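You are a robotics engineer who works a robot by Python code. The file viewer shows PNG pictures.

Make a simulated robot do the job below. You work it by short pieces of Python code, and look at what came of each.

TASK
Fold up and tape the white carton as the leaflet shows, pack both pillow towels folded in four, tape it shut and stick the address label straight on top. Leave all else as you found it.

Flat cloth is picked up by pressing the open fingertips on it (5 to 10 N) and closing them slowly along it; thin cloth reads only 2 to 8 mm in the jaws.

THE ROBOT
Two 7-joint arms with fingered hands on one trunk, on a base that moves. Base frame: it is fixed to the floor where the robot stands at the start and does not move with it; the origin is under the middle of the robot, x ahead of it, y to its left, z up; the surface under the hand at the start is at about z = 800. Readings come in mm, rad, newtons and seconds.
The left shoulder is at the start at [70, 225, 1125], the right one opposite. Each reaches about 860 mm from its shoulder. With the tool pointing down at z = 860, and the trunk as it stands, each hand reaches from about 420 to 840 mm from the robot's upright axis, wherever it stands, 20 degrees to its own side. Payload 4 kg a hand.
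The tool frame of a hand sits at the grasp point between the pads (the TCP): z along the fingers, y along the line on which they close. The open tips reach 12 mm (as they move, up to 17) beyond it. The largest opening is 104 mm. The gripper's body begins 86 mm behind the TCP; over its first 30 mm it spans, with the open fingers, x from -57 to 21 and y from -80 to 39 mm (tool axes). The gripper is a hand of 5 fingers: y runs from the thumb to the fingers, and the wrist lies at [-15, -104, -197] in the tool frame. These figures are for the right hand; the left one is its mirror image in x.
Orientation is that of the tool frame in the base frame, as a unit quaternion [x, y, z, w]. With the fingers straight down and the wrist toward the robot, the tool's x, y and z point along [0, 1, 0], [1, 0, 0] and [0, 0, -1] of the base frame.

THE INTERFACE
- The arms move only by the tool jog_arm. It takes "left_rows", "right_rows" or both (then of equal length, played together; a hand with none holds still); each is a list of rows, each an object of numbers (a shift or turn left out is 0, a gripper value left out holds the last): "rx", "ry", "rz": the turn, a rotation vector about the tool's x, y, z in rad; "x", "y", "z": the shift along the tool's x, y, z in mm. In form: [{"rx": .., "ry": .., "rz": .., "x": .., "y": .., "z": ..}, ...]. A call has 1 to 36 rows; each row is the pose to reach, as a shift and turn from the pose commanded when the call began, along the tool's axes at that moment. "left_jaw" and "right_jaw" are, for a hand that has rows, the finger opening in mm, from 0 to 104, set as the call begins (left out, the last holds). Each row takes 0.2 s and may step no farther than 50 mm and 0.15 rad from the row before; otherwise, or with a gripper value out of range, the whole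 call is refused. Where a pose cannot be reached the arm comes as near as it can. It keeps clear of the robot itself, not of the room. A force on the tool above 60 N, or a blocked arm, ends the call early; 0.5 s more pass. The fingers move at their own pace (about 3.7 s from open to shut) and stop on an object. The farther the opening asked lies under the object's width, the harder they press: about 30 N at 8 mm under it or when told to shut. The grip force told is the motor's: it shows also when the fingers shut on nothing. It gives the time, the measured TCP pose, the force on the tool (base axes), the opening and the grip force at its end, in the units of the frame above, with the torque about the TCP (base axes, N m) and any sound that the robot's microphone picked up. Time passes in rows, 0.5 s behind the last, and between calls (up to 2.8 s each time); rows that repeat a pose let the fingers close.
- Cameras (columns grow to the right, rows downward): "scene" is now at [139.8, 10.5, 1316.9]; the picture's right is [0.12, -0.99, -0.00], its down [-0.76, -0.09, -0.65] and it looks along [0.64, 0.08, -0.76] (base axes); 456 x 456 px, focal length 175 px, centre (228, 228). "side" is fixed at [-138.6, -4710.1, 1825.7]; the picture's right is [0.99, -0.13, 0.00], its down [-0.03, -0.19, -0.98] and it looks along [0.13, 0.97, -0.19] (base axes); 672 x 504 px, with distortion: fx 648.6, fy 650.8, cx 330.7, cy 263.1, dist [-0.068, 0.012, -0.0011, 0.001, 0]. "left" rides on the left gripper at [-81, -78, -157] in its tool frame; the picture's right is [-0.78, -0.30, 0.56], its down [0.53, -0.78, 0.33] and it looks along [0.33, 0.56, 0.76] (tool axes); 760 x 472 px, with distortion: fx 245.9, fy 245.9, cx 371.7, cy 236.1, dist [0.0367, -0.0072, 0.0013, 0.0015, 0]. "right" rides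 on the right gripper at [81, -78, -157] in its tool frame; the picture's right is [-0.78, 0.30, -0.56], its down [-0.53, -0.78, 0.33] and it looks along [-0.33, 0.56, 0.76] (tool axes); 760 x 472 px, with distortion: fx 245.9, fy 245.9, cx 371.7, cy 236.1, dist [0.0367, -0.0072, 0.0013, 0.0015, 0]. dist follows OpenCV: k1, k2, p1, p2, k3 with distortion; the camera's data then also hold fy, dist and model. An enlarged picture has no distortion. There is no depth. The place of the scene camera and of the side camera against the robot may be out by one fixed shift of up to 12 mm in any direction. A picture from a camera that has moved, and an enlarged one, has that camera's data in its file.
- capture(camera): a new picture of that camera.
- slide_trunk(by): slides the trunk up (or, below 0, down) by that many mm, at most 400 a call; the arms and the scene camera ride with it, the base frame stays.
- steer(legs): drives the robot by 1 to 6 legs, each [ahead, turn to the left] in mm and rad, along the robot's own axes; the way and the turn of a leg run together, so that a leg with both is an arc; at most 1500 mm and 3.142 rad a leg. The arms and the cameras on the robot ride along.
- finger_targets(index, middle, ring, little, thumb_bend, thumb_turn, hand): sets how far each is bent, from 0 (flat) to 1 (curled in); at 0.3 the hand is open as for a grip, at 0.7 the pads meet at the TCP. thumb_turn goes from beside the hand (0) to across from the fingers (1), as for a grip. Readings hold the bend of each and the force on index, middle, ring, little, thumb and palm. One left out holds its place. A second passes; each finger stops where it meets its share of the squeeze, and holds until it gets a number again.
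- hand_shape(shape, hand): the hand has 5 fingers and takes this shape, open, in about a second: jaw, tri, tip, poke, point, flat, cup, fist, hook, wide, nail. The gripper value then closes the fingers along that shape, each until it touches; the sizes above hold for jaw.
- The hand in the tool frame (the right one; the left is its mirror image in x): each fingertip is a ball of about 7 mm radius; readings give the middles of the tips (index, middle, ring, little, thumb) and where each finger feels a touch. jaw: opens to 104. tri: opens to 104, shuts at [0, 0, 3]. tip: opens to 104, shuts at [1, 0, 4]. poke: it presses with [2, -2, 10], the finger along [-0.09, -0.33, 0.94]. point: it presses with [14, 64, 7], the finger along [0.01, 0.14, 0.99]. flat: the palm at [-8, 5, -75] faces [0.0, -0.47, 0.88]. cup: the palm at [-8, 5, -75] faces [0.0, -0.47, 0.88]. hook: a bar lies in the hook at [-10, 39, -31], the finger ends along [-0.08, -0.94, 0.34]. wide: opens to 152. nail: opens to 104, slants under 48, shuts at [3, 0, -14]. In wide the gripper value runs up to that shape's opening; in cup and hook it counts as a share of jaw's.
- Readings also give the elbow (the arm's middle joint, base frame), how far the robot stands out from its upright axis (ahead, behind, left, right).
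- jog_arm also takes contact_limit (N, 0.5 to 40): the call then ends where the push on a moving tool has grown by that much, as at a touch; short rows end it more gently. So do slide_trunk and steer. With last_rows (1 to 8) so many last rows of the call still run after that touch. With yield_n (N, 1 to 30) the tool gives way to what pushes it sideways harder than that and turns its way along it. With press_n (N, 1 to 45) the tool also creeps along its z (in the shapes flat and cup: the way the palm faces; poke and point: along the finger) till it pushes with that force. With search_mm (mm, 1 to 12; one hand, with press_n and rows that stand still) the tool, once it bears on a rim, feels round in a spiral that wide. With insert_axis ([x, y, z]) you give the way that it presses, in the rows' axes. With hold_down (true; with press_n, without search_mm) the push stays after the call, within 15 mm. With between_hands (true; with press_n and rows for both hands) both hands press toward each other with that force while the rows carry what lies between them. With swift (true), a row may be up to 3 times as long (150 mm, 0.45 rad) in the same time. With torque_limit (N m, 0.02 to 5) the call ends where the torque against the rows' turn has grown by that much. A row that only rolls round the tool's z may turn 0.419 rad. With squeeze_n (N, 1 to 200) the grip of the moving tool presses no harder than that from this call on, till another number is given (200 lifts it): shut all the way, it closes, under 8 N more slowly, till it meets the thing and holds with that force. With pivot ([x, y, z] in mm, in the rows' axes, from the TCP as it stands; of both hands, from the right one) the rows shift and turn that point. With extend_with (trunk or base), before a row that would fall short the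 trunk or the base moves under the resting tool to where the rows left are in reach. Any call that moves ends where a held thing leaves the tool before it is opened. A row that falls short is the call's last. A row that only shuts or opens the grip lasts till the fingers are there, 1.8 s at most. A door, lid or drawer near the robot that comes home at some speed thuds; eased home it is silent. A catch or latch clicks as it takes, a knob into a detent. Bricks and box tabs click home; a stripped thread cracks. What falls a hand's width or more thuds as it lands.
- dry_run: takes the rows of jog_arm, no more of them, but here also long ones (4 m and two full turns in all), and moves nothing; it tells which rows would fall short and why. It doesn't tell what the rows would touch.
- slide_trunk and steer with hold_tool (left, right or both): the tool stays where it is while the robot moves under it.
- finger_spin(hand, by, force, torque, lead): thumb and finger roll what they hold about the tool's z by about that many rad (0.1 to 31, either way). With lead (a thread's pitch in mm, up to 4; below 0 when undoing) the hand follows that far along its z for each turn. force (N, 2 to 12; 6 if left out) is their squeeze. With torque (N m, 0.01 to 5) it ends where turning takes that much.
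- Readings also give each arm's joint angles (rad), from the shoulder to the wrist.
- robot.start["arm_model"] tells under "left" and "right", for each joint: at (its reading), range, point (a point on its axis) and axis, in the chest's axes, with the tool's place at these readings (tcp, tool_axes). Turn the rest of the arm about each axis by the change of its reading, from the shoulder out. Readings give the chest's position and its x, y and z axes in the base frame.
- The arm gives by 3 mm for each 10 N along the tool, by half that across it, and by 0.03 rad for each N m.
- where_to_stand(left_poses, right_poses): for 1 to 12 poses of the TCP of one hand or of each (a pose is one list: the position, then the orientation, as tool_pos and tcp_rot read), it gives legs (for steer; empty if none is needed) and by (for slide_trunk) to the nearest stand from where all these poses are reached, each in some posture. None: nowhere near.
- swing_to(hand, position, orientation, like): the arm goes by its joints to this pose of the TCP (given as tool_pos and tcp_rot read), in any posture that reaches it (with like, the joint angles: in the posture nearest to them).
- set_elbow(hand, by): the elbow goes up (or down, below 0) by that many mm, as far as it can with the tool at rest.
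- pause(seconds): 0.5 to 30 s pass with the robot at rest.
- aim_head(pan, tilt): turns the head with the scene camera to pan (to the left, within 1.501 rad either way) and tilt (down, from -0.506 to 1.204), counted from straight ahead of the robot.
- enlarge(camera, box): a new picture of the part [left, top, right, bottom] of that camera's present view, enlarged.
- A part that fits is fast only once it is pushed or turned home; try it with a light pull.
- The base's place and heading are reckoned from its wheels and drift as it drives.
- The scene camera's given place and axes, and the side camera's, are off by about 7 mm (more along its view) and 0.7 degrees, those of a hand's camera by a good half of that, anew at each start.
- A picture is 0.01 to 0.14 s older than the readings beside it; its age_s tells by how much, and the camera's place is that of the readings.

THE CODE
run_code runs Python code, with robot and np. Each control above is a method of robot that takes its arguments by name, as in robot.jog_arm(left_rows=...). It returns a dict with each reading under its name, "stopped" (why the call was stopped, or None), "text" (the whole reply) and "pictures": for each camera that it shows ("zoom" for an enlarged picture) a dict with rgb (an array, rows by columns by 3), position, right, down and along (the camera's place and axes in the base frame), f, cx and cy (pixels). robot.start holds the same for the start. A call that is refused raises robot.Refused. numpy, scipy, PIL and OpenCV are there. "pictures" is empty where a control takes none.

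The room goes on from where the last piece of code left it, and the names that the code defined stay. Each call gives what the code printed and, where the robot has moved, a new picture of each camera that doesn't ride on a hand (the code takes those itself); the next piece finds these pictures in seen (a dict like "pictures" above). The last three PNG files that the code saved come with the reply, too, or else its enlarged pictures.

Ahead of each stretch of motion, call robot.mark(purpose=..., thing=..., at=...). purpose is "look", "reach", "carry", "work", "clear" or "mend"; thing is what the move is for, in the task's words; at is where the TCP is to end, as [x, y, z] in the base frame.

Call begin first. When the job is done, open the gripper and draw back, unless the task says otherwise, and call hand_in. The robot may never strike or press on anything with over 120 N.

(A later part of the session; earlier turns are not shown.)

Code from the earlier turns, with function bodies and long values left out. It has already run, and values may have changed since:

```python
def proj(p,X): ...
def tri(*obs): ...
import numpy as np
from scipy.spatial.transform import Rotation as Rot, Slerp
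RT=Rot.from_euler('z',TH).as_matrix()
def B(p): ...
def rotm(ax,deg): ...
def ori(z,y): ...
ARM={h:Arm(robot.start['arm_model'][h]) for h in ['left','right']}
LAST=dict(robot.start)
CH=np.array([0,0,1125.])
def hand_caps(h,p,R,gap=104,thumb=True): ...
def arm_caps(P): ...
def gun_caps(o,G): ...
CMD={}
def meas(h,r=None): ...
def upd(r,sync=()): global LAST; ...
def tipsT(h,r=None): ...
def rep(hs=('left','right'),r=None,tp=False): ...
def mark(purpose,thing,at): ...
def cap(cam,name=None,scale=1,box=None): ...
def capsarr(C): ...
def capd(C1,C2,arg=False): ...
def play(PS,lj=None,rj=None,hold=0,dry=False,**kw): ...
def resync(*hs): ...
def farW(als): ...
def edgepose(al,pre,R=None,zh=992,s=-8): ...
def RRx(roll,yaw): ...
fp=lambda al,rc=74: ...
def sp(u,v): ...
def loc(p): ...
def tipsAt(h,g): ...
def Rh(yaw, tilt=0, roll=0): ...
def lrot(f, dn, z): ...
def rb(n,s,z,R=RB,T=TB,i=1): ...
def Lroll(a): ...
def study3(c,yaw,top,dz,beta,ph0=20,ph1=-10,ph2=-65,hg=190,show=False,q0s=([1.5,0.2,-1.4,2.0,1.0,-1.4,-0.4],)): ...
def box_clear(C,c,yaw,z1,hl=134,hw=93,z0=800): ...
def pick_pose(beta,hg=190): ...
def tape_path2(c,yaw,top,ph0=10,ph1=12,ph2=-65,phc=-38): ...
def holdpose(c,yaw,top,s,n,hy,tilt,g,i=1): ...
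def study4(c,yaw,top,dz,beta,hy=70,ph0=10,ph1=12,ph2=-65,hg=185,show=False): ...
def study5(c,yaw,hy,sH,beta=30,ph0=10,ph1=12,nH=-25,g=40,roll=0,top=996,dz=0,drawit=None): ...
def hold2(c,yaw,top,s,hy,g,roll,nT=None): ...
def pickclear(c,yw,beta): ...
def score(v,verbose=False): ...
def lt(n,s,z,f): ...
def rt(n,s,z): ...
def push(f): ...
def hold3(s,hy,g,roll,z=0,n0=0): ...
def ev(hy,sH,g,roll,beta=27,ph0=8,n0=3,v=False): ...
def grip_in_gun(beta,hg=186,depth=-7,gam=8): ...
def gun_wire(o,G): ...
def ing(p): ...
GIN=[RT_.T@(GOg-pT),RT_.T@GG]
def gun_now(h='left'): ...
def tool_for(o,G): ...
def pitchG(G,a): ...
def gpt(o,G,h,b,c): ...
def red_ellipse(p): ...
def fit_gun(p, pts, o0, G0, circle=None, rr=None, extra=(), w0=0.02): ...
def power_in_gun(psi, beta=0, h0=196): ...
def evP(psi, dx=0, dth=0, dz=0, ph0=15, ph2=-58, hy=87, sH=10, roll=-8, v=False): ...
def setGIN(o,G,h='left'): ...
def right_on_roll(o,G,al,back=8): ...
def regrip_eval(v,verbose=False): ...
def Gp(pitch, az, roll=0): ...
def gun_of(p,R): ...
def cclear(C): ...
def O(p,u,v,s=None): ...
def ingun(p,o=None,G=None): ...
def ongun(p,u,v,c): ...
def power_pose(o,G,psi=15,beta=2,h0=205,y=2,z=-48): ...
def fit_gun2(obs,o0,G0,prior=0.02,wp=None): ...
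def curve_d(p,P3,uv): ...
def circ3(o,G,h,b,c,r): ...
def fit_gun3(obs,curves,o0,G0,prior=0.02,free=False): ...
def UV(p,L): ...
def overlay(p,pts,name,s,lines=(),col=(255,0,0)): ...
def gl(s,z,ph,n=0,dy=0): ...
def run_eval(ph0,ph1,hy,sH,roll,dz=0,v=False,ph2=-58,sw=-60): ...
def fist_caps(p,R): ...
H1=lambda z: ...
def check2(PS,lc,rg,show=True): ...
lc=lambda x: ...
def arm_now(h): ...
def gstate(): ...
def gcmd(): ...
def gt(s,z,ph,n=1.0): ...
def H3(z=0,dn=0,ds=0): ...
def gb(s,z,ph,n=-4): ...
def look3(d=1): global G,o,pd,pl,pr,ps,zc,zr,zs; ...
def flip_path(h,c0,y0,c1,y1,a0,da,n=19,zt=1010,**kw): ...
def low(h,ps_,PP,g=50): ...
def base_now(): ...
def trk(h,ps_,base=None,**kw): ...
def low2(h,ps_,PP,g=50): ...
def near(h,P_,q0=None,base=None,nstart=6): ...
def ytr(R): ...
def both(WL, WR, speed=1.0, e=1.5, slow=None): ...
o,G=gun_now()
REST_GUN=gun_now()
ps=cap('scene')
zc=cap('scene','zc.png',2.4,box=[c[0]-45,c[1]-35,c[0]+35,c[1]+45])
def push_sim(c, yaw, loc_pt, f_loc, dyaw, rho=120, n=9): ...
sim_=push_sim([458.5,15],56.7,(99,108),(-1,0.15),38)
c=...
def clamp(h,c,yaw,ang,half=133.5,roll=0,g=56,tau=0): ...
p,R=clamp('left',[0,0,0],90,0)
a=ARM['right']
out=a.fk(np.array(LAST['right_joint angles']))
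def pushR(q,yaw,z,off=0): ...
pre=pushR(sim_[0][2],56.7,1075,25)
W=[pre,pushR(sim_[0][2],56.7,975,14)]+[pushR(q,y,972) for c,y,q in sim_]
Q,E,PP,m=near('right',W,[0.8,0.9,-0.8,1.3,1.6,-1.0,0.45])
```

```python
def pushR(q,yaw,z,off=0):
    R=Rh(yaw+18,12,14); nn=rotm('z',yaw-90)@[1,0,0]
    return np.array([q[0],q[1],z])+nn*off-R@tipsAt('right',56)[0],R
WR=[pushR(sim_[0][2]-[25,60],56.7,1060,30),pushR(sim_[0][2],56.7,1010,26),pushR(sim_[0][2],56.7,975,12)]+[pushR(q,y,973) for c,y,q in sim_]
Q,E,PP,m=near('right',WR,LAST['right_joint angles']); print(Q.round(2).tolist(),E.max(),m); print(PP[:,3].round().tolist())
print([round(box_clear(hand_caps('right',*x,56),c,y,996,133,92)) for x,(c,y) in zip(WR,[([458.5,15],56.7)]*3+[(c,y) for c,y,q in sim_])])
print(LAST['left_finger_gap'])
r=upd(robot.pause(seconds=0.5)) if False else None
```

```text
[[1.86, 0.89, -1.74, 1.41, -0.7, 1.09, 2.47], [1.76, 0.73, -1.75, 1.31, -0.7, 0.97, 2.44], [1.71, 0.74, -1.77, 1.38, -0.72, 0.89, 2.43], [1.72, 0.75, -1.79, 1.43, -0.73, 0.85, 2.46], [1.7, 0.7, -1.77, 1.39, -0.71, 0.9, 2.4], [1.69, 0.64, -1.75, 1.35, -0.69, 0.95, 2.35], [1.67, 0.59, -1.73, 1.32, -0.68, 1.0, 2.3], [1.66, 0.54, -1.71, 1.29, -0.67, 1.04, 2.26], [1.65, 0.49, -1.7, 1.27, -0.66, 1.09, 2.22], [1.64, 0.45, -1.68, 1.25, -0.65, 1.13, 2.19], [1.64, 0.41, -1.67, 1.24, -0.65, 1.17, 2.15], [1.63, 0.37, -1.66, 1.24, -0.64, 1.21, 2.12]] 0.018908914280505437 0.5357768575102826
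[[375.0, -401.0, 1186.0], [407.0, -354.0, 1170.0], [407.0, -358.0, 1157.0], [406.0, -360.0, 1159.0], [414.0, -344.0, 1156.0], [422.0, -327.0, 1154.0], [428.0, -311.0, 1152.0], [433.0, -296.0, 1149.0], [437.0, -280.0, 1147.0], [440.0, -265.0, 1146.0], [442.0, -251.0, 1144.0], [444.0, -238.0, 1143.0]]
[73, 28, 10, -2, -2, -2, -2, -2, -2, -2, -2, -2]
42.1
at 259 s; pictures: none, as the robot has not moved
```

```python
sim_=push_sim([458.5,15],56.7,(-74,140),(0.1,-1),36,n=9) if False else push_sim([458.5,15],56.7,(-74,140),(-0.08,-1),36,n=9)
for c,y,q in sim_: print(c.round(),round(y),q.round())
for (c,y0,q) in sim_[4::2]:
 for (dx,dy,y1) in ((440,10,80),):
  for h in ('left','right'):
        P_=flip_path(h,np.r_[c,924.],y0,np.array([dx,dy,872.]),y1,-33,180,n=13,zt=1000)
        Q,E,PP,m=trk(h,P_,nstart=10)
        print(c.round(),round(y0),h,'err',E.max().round(1),'m',round(m,2),'low',low2(h,P_,PP,56),Q[0].round(2).tolist(),Q[-1].round(2).tolist(),PP[0][3].round(),PP[0][5].round())
pl=cap('left','l.png',1.5)
```

```text
[458.  15.] 57 [474. 173.]
[451.   4.] 61 [453. 163.]
[444.  -7.] 66 [434. 151.]
[438. -19.] 70 [416. 138.]
[433. -31.] 75 [398. 123.]
[429. -44.] 79 [382. 107.]
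[426. -57.] 84 [368.  90.]
[424. -70.] 88 [354.  72.]
[423. -83.] 93 [342.  53.]
[433. -31.] 75 left err 0.0 m 0.06 low (-20, 0, 24) [0.32, 0.07, -0.1, 1.43, 1.98, -1.33, -0.37] [1.15, 0.38, -1.32, 0.88, 2.33, -1.95, 2.32] [137. 281. 820.] [443. 318. 854.]
[433. -31.] 75 right err 37.3 m 0.03 low (-4, 0, 24) [-0.26, -0.31, 0.88, 2.16, 1.89, -1.38, -0.33] [0.03, 1.18, -0.33, 1.86, 2.37, -1.33, 2.59] [  30. -136.  814.] [ 264. -338.  854.]
[426. -57.] 84 left err 0.0 m 0.07 low (-15, 0, 24) [0.16, 0.25, -0.31, 1.69, 2.14, -0.95, -0.47] [1.16, 0.38, -1.33, 0.88, 2.35, -1.94, 2.32] [ 75. 322. 812.] [381. 290. 854.]
[426. -57.] 84 right err 1.2 m 0.03 low (-22, 0, 24) [-0.12, -0.15, 0.94, 2.01, 1.92, -1.54, -0.22] [0.04, 1.19, -0.34, 1.86, 2.37, -1.33, 2.59] [  81. -180.  798.] [ 307. -386.  854.]
[423. -83.] 93 left err 0.0 m 0.18 low (6, 0, 24) [1.06, 0.77, -1.85, 1.89, -1.97, -0.8, -2.24] [1.36, 0.38, -1.83, 0.88, -0.43, 1.82, -1.0] [187. 490. 998.] [325. 252. 854.]
[423. -83.] 93 right err 0.0 m 0.16 low (-35, 0, 24) [-0.08, 0.07, 0.87, 1.82, 2.03, -1.58, -0.21] [0.05, 1.21, -0.37, 1.86, 2.39, -1.31, 2.57] [ 111. -246.  798.] [ 357. -427.  854.]
at 259 s; pictures: l.png
```

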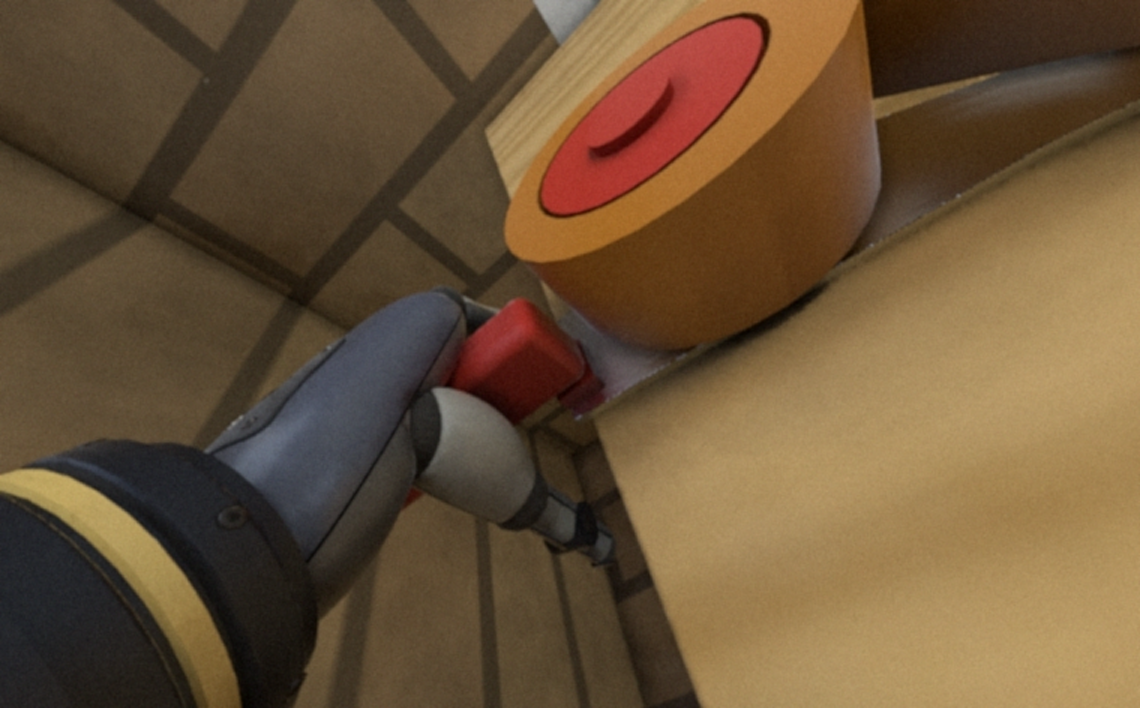

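```python
def swivels(h,pose,base=None,n=24):
    # all elbow places that reach a pose
    out=[]; rng=np.random.default_rng(1); a=ARM[h]
    for k in range(n):
        Q,E,PP,m=trk(h,[pose],base,q0=rng.uniform(a.rg[:,0]*.8,a.rg[:,1]*.8))
        if E[0]<1: out.append((PP[0][3].round().tolist(),Q[0].round(2).tolist()))
    return sorted(out,key=lambda x:x[0][2])
c,y0,q=sim_[6]
for h in ('left','right'):
    for lab,ps_ in (('start',clamp(h,np.r_[c,924],y0,-12)),('end',clamp(h,[440,10,872],80,148))):
        print(h,lab)
        for e in swivels(h,ps_):
            if e[1][5]<0: print('   ',e)
```

```text
left start
    ([71.0, 229.0, 799.0], [0.08, -0.05, -0.0, 1.84, 1.53, -1.23, 0.17])
    ([63.0, 308.0, 806.0], [0.11, 0.21, -0.22, 1.84, 1.73, -0.96, 0.15])
    ([88.0, 168.0, 809.0], [0.1, -0.25, 0.17, 1.84, 1.39, -1.44, 0.14])
    ([143.0, 498.0, 967.0], [0.81, 0.84, -1.37, 1.84, -2.73, -0.41, -1.17])
    ([167.0, 505.0, 1003.0], [1.02, 0.85, -1.64, 1.84, -2.37, -0.5, -1.45])
left end
    ([282.0, 391.0, 996.0], [1.12, 0.36, -1.25, 0.87, 2.29, -1.98, 2.35])
    ([288.0, 397.0, 1019.0], [1.22, 0.38, -1.48, 0.87, 2.45, -1.91, 2.28])
    ([292.0, 399.0, 1031.0], [1.27, 0.38, -1.6, 0.87, 2.54, -1.88, 2.24])
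right start
    ([126.0, -132.0, 804.0], [0.06, -0.27, 1.16, 2.14, 1.61, -1.77, 0.21])
    ([132.0, -128.0, 805.0], [0.08, -0.28, 1.17, 2.14, 1.6, -1.79, 0.21])
    ([131.0, -128.0, 805.0], [0.08, -0.28, 1.17, 2.14, 1.6, -1.79, 0.21])
    ([187.0, -528.0, 1144.0], [0.15, 1.68, -1.24, 2.14, -1.99, -1.08, -1.9])
    ([203.0, -524.0, 1153.0], [2.89, 1.43, 2.27, 2.14, -1.95, -1.13, -1.93])
    ([209.0, -522.0, 1155.0], [2.78, 1.42, 2.36, 2.14, -1.94, -1.15, -1.94])
    ([271.0, -493.0, 1179.0], [-0.88, 1.92, -0.41, 2.14, -1.8, -1.38, -2.01])
right end
    ([171.0, -431.0, 890.0], [-0.05, 0.77, 0.08, 1.85, 2.05, -1.69, 2.86])
    ([192.0, -487.0, 970.0], [-0.02, 1.09, -0.21, 1.85, 2.29, -1.41, 2.67])
    ([245.0, -507.0, 1084.0], [0.98, 1.4, -1.51, 1.85, 2.71, -1.15, 2.31])
    ([250.0, -506.0, 1092.0], [1.16, 1.4, -1.71, 1.85, 2.74, -1.13, 2.28])
    ([434.0, -126.0, 1165.0], [1.73, -0.08, 2.38, 1.86, -1.88, -1.96, 0.84])
    ([436.0, -160.0, 1193.0], [1.82, 0.03, 2.49, 1.86, -1.96, -1.82, 0.9])
    ([436.0, -166.0, 1197.0], [1.84, 0.05, 2.51, 1.86, -1.98, -1.8, 0.91])
    ([350.0, -419.0, 1219.0], [-1.01, 2.25, 0.01, 1.85, -2.78, -1.12, 1.58])
    ([353.0, -416.0, 1220.0], [-1.01, 2.26, -0.0, 1.85, -2.76, -1.13, 1.56])
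    ([353.0, -416.0, 1221.0], [-1.01, 2.26, -0.0, 1.85, -2.76, -1.13, 1.56])
at 259 s; pictures: none, as the robot has not moved
```

```python
for dz in (0,60,110):
  for (c,y0,q) in (sim_[6],sim_[7]):
    for h,q0 in (('left',[0.3,0.5,-0.6,1.7,2.2,-0.6,-0.2]),('right',[0.0,0.7,0.0,2.0,2.4,-0.9,0.0])):
        P_=flip_path(h,np.r_[c,924.],y0,np.r_[c+[0,10],872.],y0,-15,163,n=13,zt=1000)
        Q,E,PP,m=trk(h,P_,(0,0,12,dz),q0=np.array(q0))
        print(dz,c.round(),round(y0),h,'err',E.max().round(1),'m',round(m,2),'low',low2(h,P_,PP,56),Q[0].round(2).tolist(),Q[6].round(2).tolist(),Q[-1].round(2).tolist(),PP[0][3].round())
```

```text
0 [426. -57.] 84 left err 0.0 m 0.3 low (13, 0, 24) [0.23, 0.49, -0.52, 1.83, 2.14, -0.65, -0.1] [1.05, 0.79, -1.02, 1.95, 1.83, -1.03, 1.99] [1.11, 0.43, -1.34, 1.16, 2.39, -1.71, 2.48] [ 74. 396. 841.]
0 [426. -57.] 84 right err 0.1 m 0.09 low (16, 12, 2) [-0.61, 0.34, 0.57, 2.12, 2.26, -0.86, -0.19] [-0.57, 0.88, 0.86, 2.35, 1.85, -1.29, 1.99] [-0.03, 1.28, -0.29, 1.74, 2.47, -1.5, 2.44] [ -20. -357.  864.]
0 [424. -70.] 88 left err 0.0 m 0.32 low (13, 0, 24) [0.17, 0.52, -0.56, 1.93, 2.08, -0.5, -0.09] [0.91, 0.75, -0.87, 2.07, 1.63, -1.07, 2.19] [1.04, 0.5, -1.28, 1.31, 2.36, -1.59, 2.58] [ 54. 398. 840.]
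0 [424. -70.] 88 right err 0.1 m 0.2 low (16, 12, 2) [-0.55, 0.41, 0.58, 2.03, 2.29, -0.96, -0.17] [-0.54, 0.93, 0.83, 2.24, 1.93, -1.34, 1.87] [0.1, 1.22, -0.34, 1.63, 2.41, -1.66, 2.45] [   5. -373.  862.]
60 [426. -57.] 84 left err 0.0 m 0.26 low (16, 12, 2) [0.16, 0.4, -0.47, 1.67, 2.17, -0.77, -0.29] [0.86, 0.75, -0.96, 1.91, 1.73, -1.03, 1.9] [1.01, 0.36, -1.3, 1.0, 2.28, -1.74, 2.37] [ 62. 365. 884.]
60 [426. -57.] 84 right err 0.1 m 0.17 low (16, 12, 2) [-0.57, 0.28, 0.51, 1.95, 2.27, -0.96, -0.36] [-0.6, 0.77, 0.72, 2.31, 1.74, -1.25, 1.83] [-0.02, 1.13, -0.33, 1.61, 2.32, -1.55, 2.38] [ -16. -336.  911.]
60 [424. -70.] 88 left err 0.0 m 0.39 low (16, 12, 2) [0.08, 0.4, -0.49, 1.77, 2.14, -0.65, -0.31] [0.88, 0.8, -1.03, 2.03, 1.63, -0.91, 2.07] [0.96, 0.44, -1.29, 1.18, 2.28, -1.61, 2.45] [ 37. 361. 880.]
60 [424. -70.] 88 right err 0.1 m 0.27 low (16, 12, 2) [-0.51, 0.35, 0.51, 1.87, 2.3, -1.05, -0.34] [-0.56, 0.84, 0.7, 2.2, 1.83, -1.29, 1.73] [0.14, 1.13, -0.46, 1.51, 2.33, -1.66, 2.33] [   8. -354.  910.]
110 [426. -57.] 84 left err 0.0 m 0.22 low (16, 12, 2) [0.13, 0.32, -0.44, 1.51, 2.19, -0.88, -0.44] [0.72, 0.7, -0.91, 1.86, 1.66, -1.03, 1.8] [0.94, 0.27, -1.27, 0.82, 2.18, -1.79, 2.24] [ 60. 342. 925.]
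110 [426. -57.] 84 right err 0.0 m 0.25 low (16, 12, 2) [-0.53, 0.24, 0.47, 1.79, 2.29, -1.04, -0.5] [-0.62, 0.72, 0.61, 2.24, 1.68, -1.19, 1.7] [0.01, 1.01, -0.36, 1.48, 2.22, -1.59, 2.31] [  -8. -322.  951.]
110 [424. -70.] 88 left err 0.0 m 0.36 low (16, 12, 2) [0.04, 0.32, -0.44, 1.61, 2.17, -0.77, -0.46] [0.71, 0.75, -0.96, 1.97, 1.55, -0.92, 1.96] [0.88, 0.36, -1.24, 1.02, 2.19, -1.65, 2.35] [ 32. 334. 920.]
110 [424. -70.] 88 right err 0.0 m 0.32 low (16, 12, 2) [-0.47, 0.32, 0.47, 1.71, 2.31, -1.13, -0.47] [-0.58, 0.78, 0.6, 2.14, 1.77, -1.24, 1.6] [0.15, 1.02, -0.49, 1.37, 2.23, -1.69, 2.25] [  17. -341.  950.]
at 259 s; pictures: none, as the robot has not moved
```

```python
cP,yP,_=sim_[7]
preR=clamp('right',np.r_[cP,985.],yP,0,half=133.5+75)
Q,E,PP,m=trk('right',[preR],q0=np.array([-0.3,0.8,0.1,1.9,2.4,-0.9,0.0])); qR=Q[0]; print(qR.round(2),E,PP[0][3].round(),preR[0].round())
def fkT(h,q):
    b=base_now(); Rb=rotm('z',b[2]); t=np.array([b[0],b[1],b[3]])+CH
    p,R,P=ARM[h].fk(q); return Rb@p+t,Rb@R,P@Rb.T+t
q0=np.array(LAST['right_joint angles'])
for t in np.linspace(0,1,9):
    p,R,P=fkT('right',q0+(qR-q0)*t); C=hand_caps('right',p,R,50)+arm_caps(P)
    print(p.round(),P[3].round(),round(box_clear(C,[458.5,15],56.7,996,133,92)),round(min(min(a[2],b[2])-r for a,b,r in C)),round(max(max(a[0],b[0])+r for a,b,r in C)))
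def pushL(q,z,ang,off=0,yaw=88):
    p,R=clamp('left',[0,0,0],yaw,ang); return np.array([q[0],q[1],z])+rotm('z',60)@[off,0,0]-R@tipsAt('left',56)[4],R
pL,RL_=CMD['left']
Rm=Slerp([0,1],Rot.from_matrix([RL_,pushL(sim_[0][2],950,25)[1]]))([.12,.6]).as_matrix()
WL=[(pL+[-8,0,70],RL_),(pL+[5,-15,160],Rm[0]),(np.array([470,440,985.]),Rm[1]),pushL(sim_[0][2],955,25,40)]
PS=both(WL,None,slow=[1.5,1,1,1]); Q,E,PP,m=near('left',PS['left'],LAST['left_joint angles']); print(len(Q),E.max().round(1),round(m,2),Q[-1].round(2),PP[-1][3].round())
print([round(capd(hand_caps('left',*x,100)+arm_caps(P),gun_caps(*REST_GUN))) for x,P in zip(PS['left'],PP)])
print([round(box_clear(hand_caps('left',*x,80),[458.5,15],56.7,996,133,92)) for x in PS['left']])
```

```text
[-0.7  0.6  0.9  2.   2.3 -1.   0.3] [0.1] [   1. -435.  917.] [ 417. -289.  986.]
[ 478. -129. 1105.] [ 242. -510. 1152.] 86 1068 538
[ 467.  -52. 1169.] [ 277. -494. 1139.] 140 1068 528
[ 483.  -20. 1229.] [ 303. -478. 1104.] 179 1046 548
[ 532.  -31. 1251.] [ 310. -463. 1052.] 147 994 599
[ 589.  -69. 1213.] [ 293. -451.  994.] 121 936 653
[ 614. -117. 1131.] [ 248. -444.  939.] 109 881 672
[ 587. -169. 1043.] [ 179. -441.  902.] 87 844 641
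[ 515. -227.  990.] [  93. -439.  892.] 69 834 570
[ 417. -289.  986.] [   1. -435.  917.] 134 859 475
18 0.5 0.03 [ 0.6  0.7 -0.6  1.6  1.9 -0.8  0.9] [129. 476. 929.]
[-2, 10, 16, 24, 52, 72, 78, 90, 105, 115, 133, 143, 142, 137, 115, 85, 50, 38]
[423, 425, 425, 428, 430, 425, 404, 377, 345, 312, 274, 237, 196, 156, 116, 78, 44, 34]
at 259 s; pictures: none, as the robot has not moved
```

```python
mark('reach','white carton',WL[-1][0])
play(PS,lj=56); rep(['left'])
if not LAST['stopped']:
    mark('reach','white carton',preR[0])
    r=robot.swing_to(hand='right',position=B(preR[0]).tolist(),orientation=Rot.from_matrix(RT@preR[1]).as_quat().tolist(),like=qR.tolist()); upd(r); CMD['right']=preR; rep()
ps=cap('scene','s.png',2.4); pl=cap('left','l.png',1.5); pr=cap('right','r.png',1.5)
```

```text
t 264.1 stopped: None chest z 1125.8 {}
  left tcp [526.7 210.1 941.2] err [0.9 0.4 1.2] aerr 0.005 F [-3.  -1.3 -0.4] M [-0.06, 0.19, -0.01] gap 55.0 grip 0.0 ff [0.0, 0.1, 0.0, 0.0, 0.0, 0.0]
    q [0.57, 0.71, -0.55, 1.62, 1.9, -0.88, 0.88] elb [129. 469. 919.]
  >> left joints allow a turn about the tool's z of: [2.094, -2.094]
  >> stops so far: 1, the hardest at 68 N
t 270.7 stopped: None chest z 1125.9 {}
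  left tcp [525.9 209.5 940.9] err [ 0.1 -0.1  0.9] aerr 0.004 F [-3.2 -3.4 -0.6] M [-0.18, 0.17, 0.21] gap 55.0 grip 0.0 ff [0.0, 0.0, 0.0, 0.0, 0.0, 0.1]
    q [0.58, 0.72, -0.57, 1.63, 1.91, -0.86, 0.87] elb [129. 472. 922.]
  right tcp [ 417.  -289.8  985.6] err [-0.1 -0.5 -0.7] aerr 0.007 F [ 4.7 -0.1  1.7] M [-0.18, 0.18, 0.43] gap 43.7 grip 0.1 ff [0.0, 0.1, 0.0, 0.0, 0.0, 0.0]
    q [-1.08, 0.85, 0.88, 2.05, 2.83, -0.78, -0.17] elb [  -3. -494. 1018.]
  >> stops so far: 1, the hardest at 68 N
at 271 s; pictures: scene, side, s.png, l.png, r.png
```

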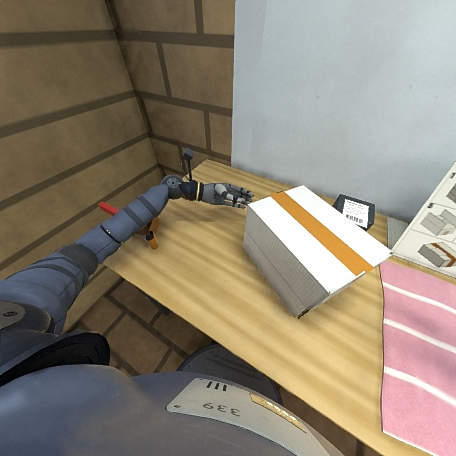

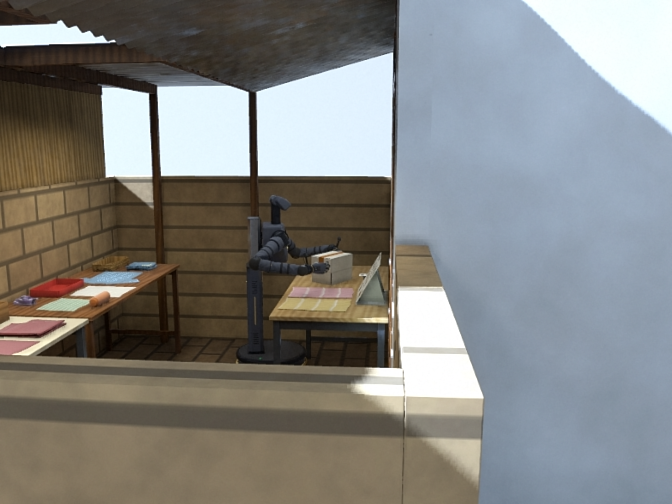

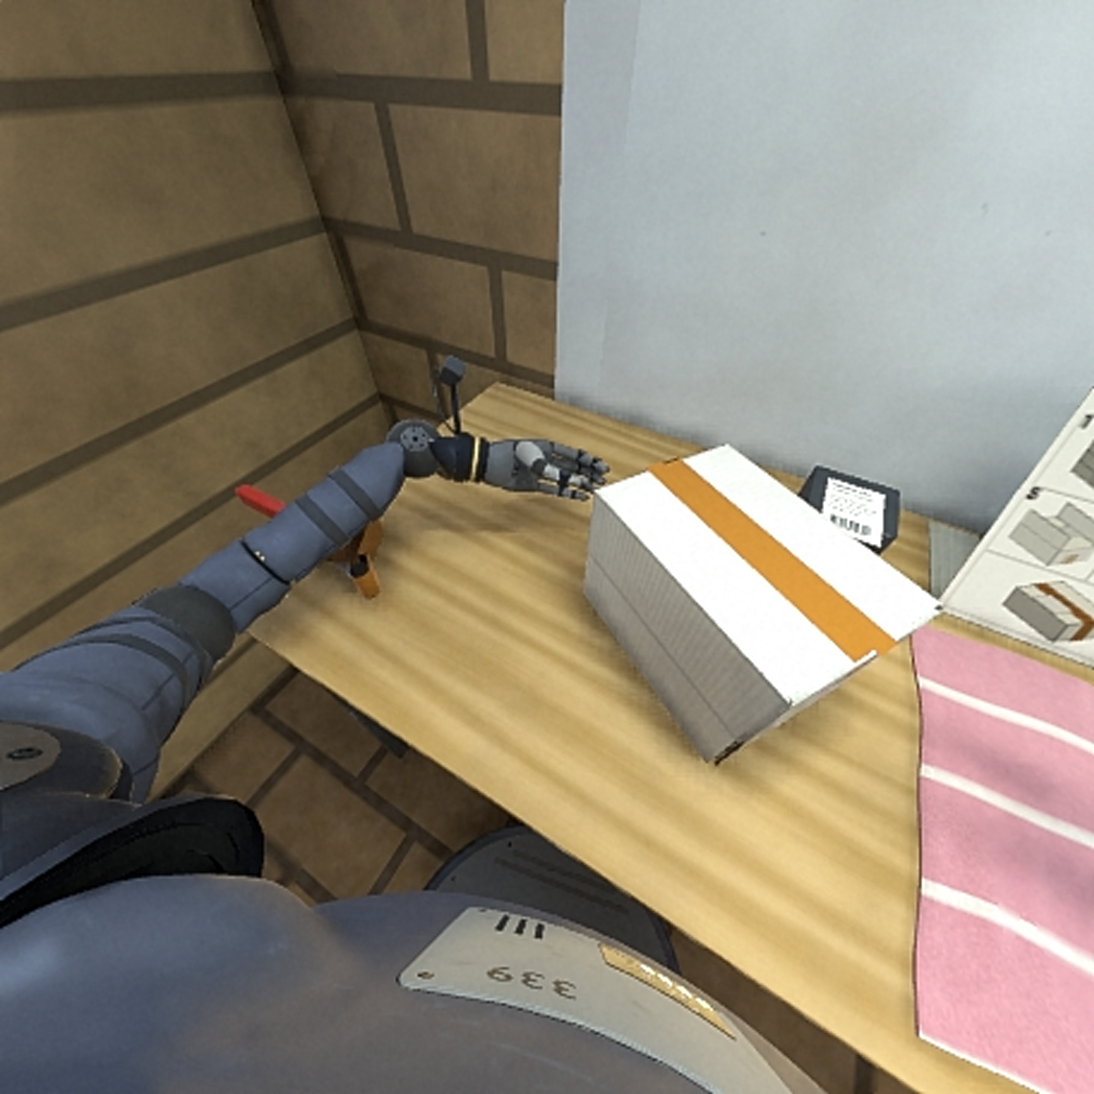

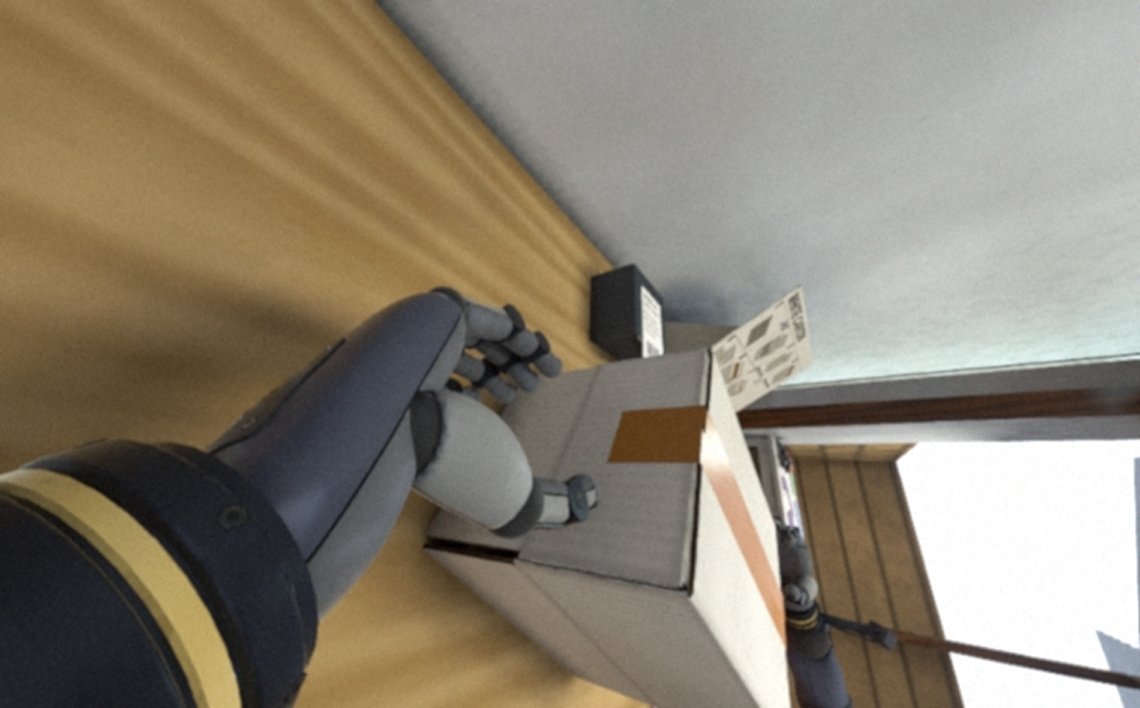

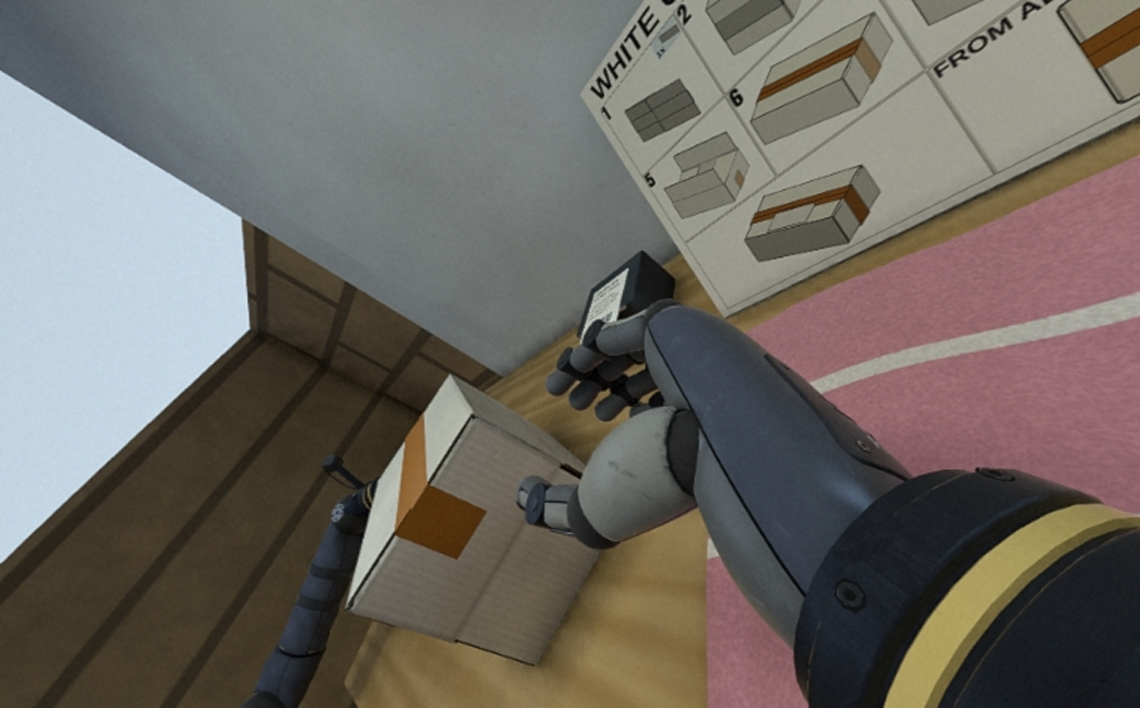

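```python
WL=[pushL(q,955-15*i/7,25-17*i/7) for i,(c,y,q) in enumerate(sim_[:8])]
PS=both(WL,None,speed=0.3); print(len(PS['left']))
Q,E,PP,m=near('left',PS['left'],LAST['left_joint angles']); print(E.max().round(1),round(m,2),Q[-1].round(2),PP[-1][3].round())
print([round(capd(hand_caps('left',*x,56)+arm_caps(P),gun_caps(*REST_GUN))) for x,P in zip(PS['left'],PP)])
mark('work','white carton',WL[-1][0])
play(PS); rep(['left'])
ps=cap('scene','s.png',2.4); pl=cap('left','l.png',1.5); pr=cap('right','r.png',1.5)
```

```text
17
0.0 0.33 [ 0.1  0.6 -0.5  2.2  1.4 -0.6  0.9] [ 25. 414. 848.]
[32, 31, 30, 32, 32, 34, 37, 40, 45, 51, 57, 64, 71, 80, 88, 97, 100]
t 274.6 stopped: None chest z 1125.9 {}
  left tcp [388.9  74.8 935.9] err [-0.5  0.5  0.8] aerr 0.005 F [-1.3 -0.7 -0.3] M [0.01, 0.28, -0.26] gap 55.4 grip 0.0 ff [0.1, 0.0, 0.1, 0.1, 0.0, 0.1]
    q [0.21, 0.74, -0.67, 2.19, 1.46, -0.39, 0.96] elb [ 43. 458. 884.]
  >> left joints allow a turn about the tool's z of: [0.0, -2.967]
  >> stops so far: 1, the hardest at 68 N
at 275 s; pictures: scene, side, s.png, l.png, r.png
```

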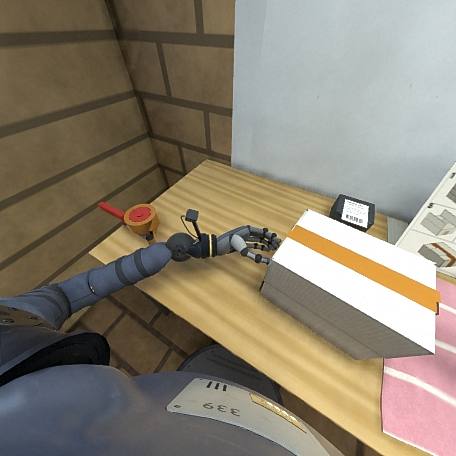

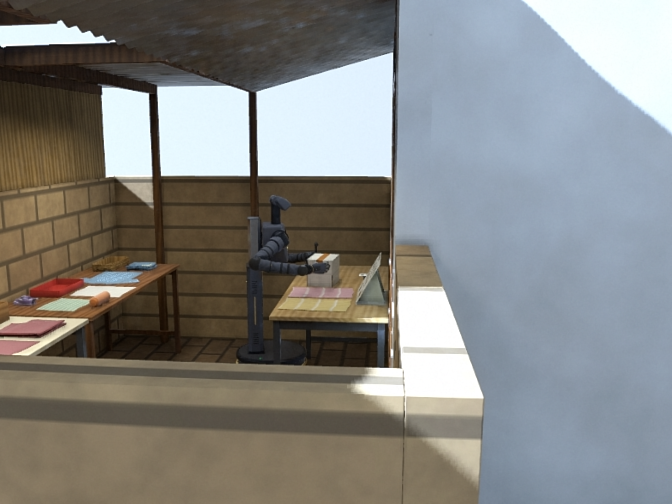

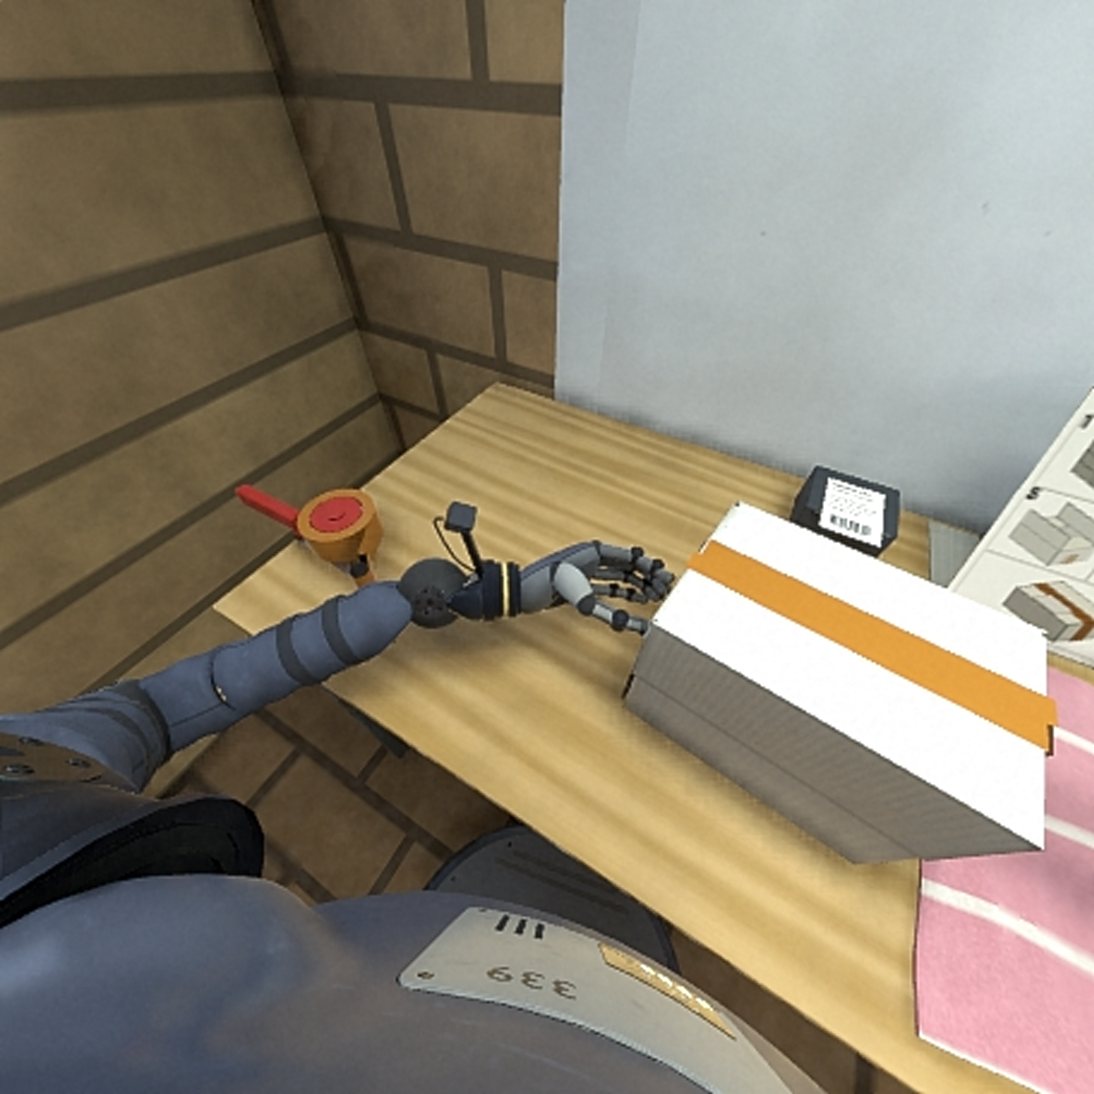

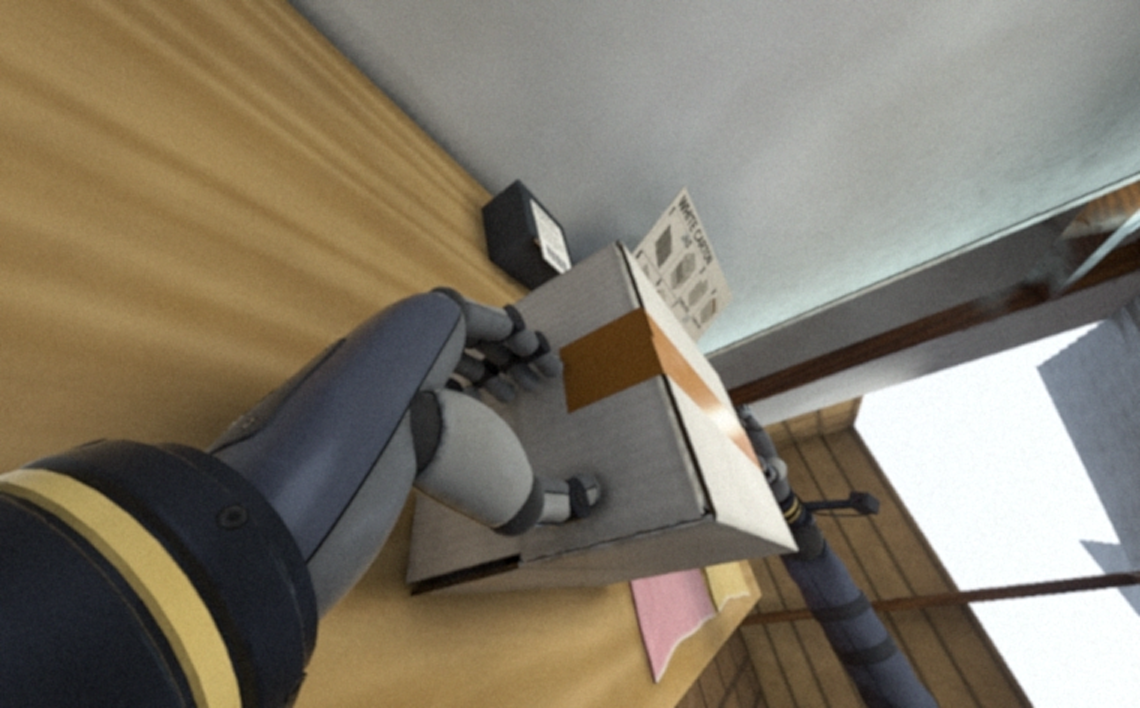

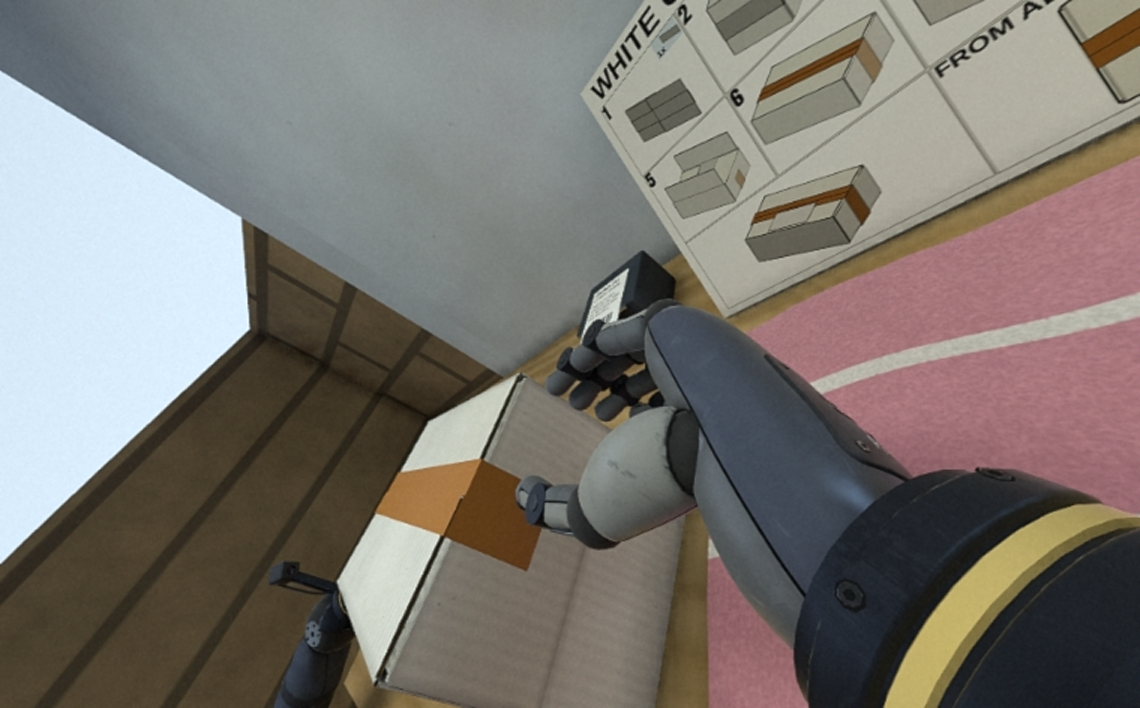

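```python
K={}
for nm,obs in (('FL',[(ps,739,502),(pl,619,242),(pr,428,422)]),('NL',[(ps,649,622),(pl,714,513),(pr,337,587)]),('NR',[(ps,1044,847),(pl,797,550),(pr,377,684)]),('FR',[(ps,1047,633),(pr,521,374)])):
    X,e=tri(*[O(*x) for x in obs]); K[nm]=X; print(nm,X.round(1),e)
def boxfit(K):
    c=np.mean([K[k] for k in ('FL','NL','NR','FR')],0); a=(K['FL']+K['NL']-K['FR']-K['NR'])/2; b=(K['FL']-K['NL']+K['FR']-K['NR'])/2
    return c.round(1),round(np.degrees(np.arctan2(a[1],a[0])),1),round(np.degrees(np.arctan2(b[1],b[0]))+90,1),round(np.linalg.norm(a[:2]),1),round(np.linalg.norm(b[:2]),1)
print(boxfit(K)); print(tipsT('left').round(1))
```

```text
FL [515.2  34.9 993.3] [1.6, 4.7, 5.6]
NL [332.2  67.7 992.7] [0.9, 1.1, 1.0]
NR [ 303.  -193.2  993.1] [0.6, 1.3, 0.8]
FR [ 485.3 -221.8  993.5] [1.0, 1.0]
(array([408.9, -78.1, 993.1]), np.float64(83.5), np.float64(80.4), np.float64(260.4), np.float64(185.2))
[[424.3  70.2 936.8]
 [421.9  70.3 920.2]
 [420.5  74.3 904.8]
 [420.9  86.  887.1]
 [353.7  72.4 942.1]]
at 275 s; pictures: none, as the robot has not moved
```

```python
cP=np.array([409,-78,925.]); yP=87; A0=-14; DA=164
c1=np.array([420,-62,885.]); y1=87
WL=[clamp('left',cP+[-15,0,6],yP,0,half=146),clamp('left',cP,yP,A0,half=143),clamp('left',cP,yP,A0,half=133)]
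WR=[clamp('right',cP+[0,0,30],yP,-8,half=185),clamp('right',cP,yP,A0,half=152),clamp('right',cP,yP,A0,half=133)]
PSa=both(WL,WR,speed=0.6,slow=[1,1,3]); print(len(PSa['left']))
FP={h:flip_path(h,cP,yP,c1,y1,A0,DA,n=25,zt=995,half=128) for h in ('left','right')}
for h in FP:
    P_=PSa[h]+FP[h]; Q,E,PP,m=near(h,P_,LAST[h+'_joint angles']); k=len(PSa[h])
    print(h,E.max().round(1),round(m,2),low2(h,P_,PP,56),Q[k].round(2).tolist(),Q[-1].round(2).tolist(),PP[k][3].round())
play({h:PSa[h]+FP[h] for h in FP},dry=True); 
r=play({h:PSa[h]+FP[h] for h in FP},dry=True); print(r['text'][:600])
```

```text
9
left 0.0 0.3 (1, 9, 24) [0.05, 0.33, -0.38, 1.97, 1.78, -0.69, 0.09] [1.08, 0.48, -1.32, 1.31, 2.41, -1.6, 2.6] [ 34. 339. 813.]
right 0.2 0.16 (9, 7, 24) [-0.39, 0.11, 0.79, 2.08, 2.0, -1.27, 0.05] [0.09, 1.29, -0.38, 1.69, 2.49, -1.6, 2.45] [  17. -276.  818.]
dry 34 rows: every row is in reach
dry 34 rows: every row is in reach
every row is in reach
left fingertips at the last pose, as now bent (base frame): [[407.0, -10.0, 861.0], [399.0, -8.0, 876.0], [392.0, -2.0, 890.0], [386.0, 12.0, 903.0], [463.0, -25.0, 901.0]]
right fingertips at the last pose, as now bent (base frame): [[341.0, -273.0, 864.0], [333.0, -270.0, 878.0], [324.0, -271.0, 893.0], [312.0, -282.0, 904.0], [388.0, -286.0, 899.0]]
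at 275 s; pictures: scene, side
```

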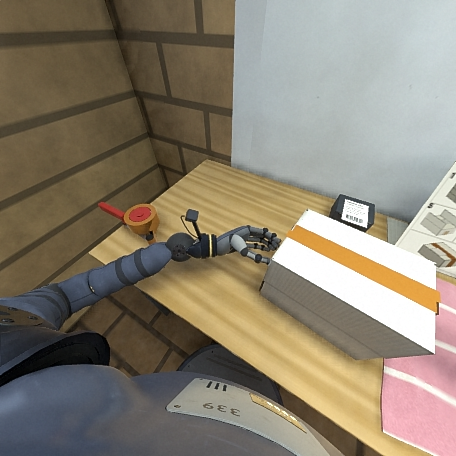

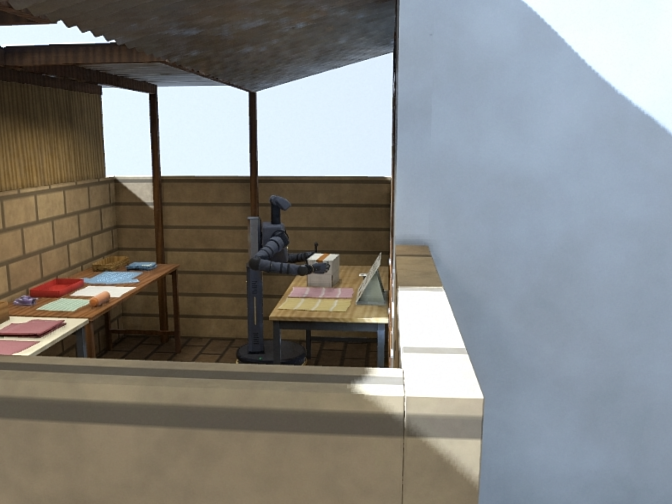

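```python
A0=-7; DA=157
WL=[clamp('left',cP+[-15,0,6],yP,2,half=146),clamp('left',cP,yP,A0,half=143),clamp('left',cP,yP,A0,half=132)]
WR=[clamp('right',cP+[0,0,30],yP,-4,half=185),clamp('right',cP,yP,A0,half=152),clamp('right',cP,yP,A0,half=132)]
PSa=both(WL,WR,speed=0.5,slow=[1,1,3])
mark('reach','white carton',WR[-1][0])
play(PSa,rj=56,hold=1); rep(tp=True)
ps=cap('scene','s.png',2.4); pl=cap('left','l.png',1.5); pr=cap('right','r.png',1.5)
```

```text
t 277.1 stopped: None chest z 1126.5 {}
  left tcp [416.5  68.3 927.5] err [-0.1  3.7  1.2] aerr 0.013 F [-5.5  6.9  3.3] M [0.33, 0.66, -0.31] gap 58.4 grip 0.0 ff [0.0, 0.0, 0.1, 0.0, 8.7, 0.1]
    q [0.17, 0.55, -0.57, 2.0, 1.87, -0.5, 0.24] elb [ 51. 408. 846.]
    tips [[450.3, 62.7, 937.5], [452.3, 62.7, 920.9], [455.0, 66.5, 905.6], [460.3, 78.0, 888.6], [377.0, 66.3, 922.7]]
  right tcp [ 403.3 -224.7  926.2] err [ 1.7 -4.1 -0.1] aerr 0.020 F [ 5.2 -9.1  2.3] M [-0.04, 0.1, -0.34] gap 58.2 grip 0.0 ff [5.2, 3.3, 0.1, 0.1, 0.1, 0.1]
    q [-0.75, 0.51, 0.6, 2.11, 2.41, -0.81, -0.15] elb [ -25. -411.  909.]
    tips [[440.0, -224.4, 936.7], [440.6, -224.1, 920.0], [443.0, -227.9, 903.0], [445.3, -239.6, 888.4], [368.1, -218.5, 922.2]]
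  >> left joints allow a turn about the tool's z of: [3.142, 0.0]
  >> right joints allow a turn about the tool's z of: [2.793, -2.967]
  >> stops so far: 1, the hardest at 68 N
at 277 s; pictures: scene, side, s.png, l.png, r.png
```

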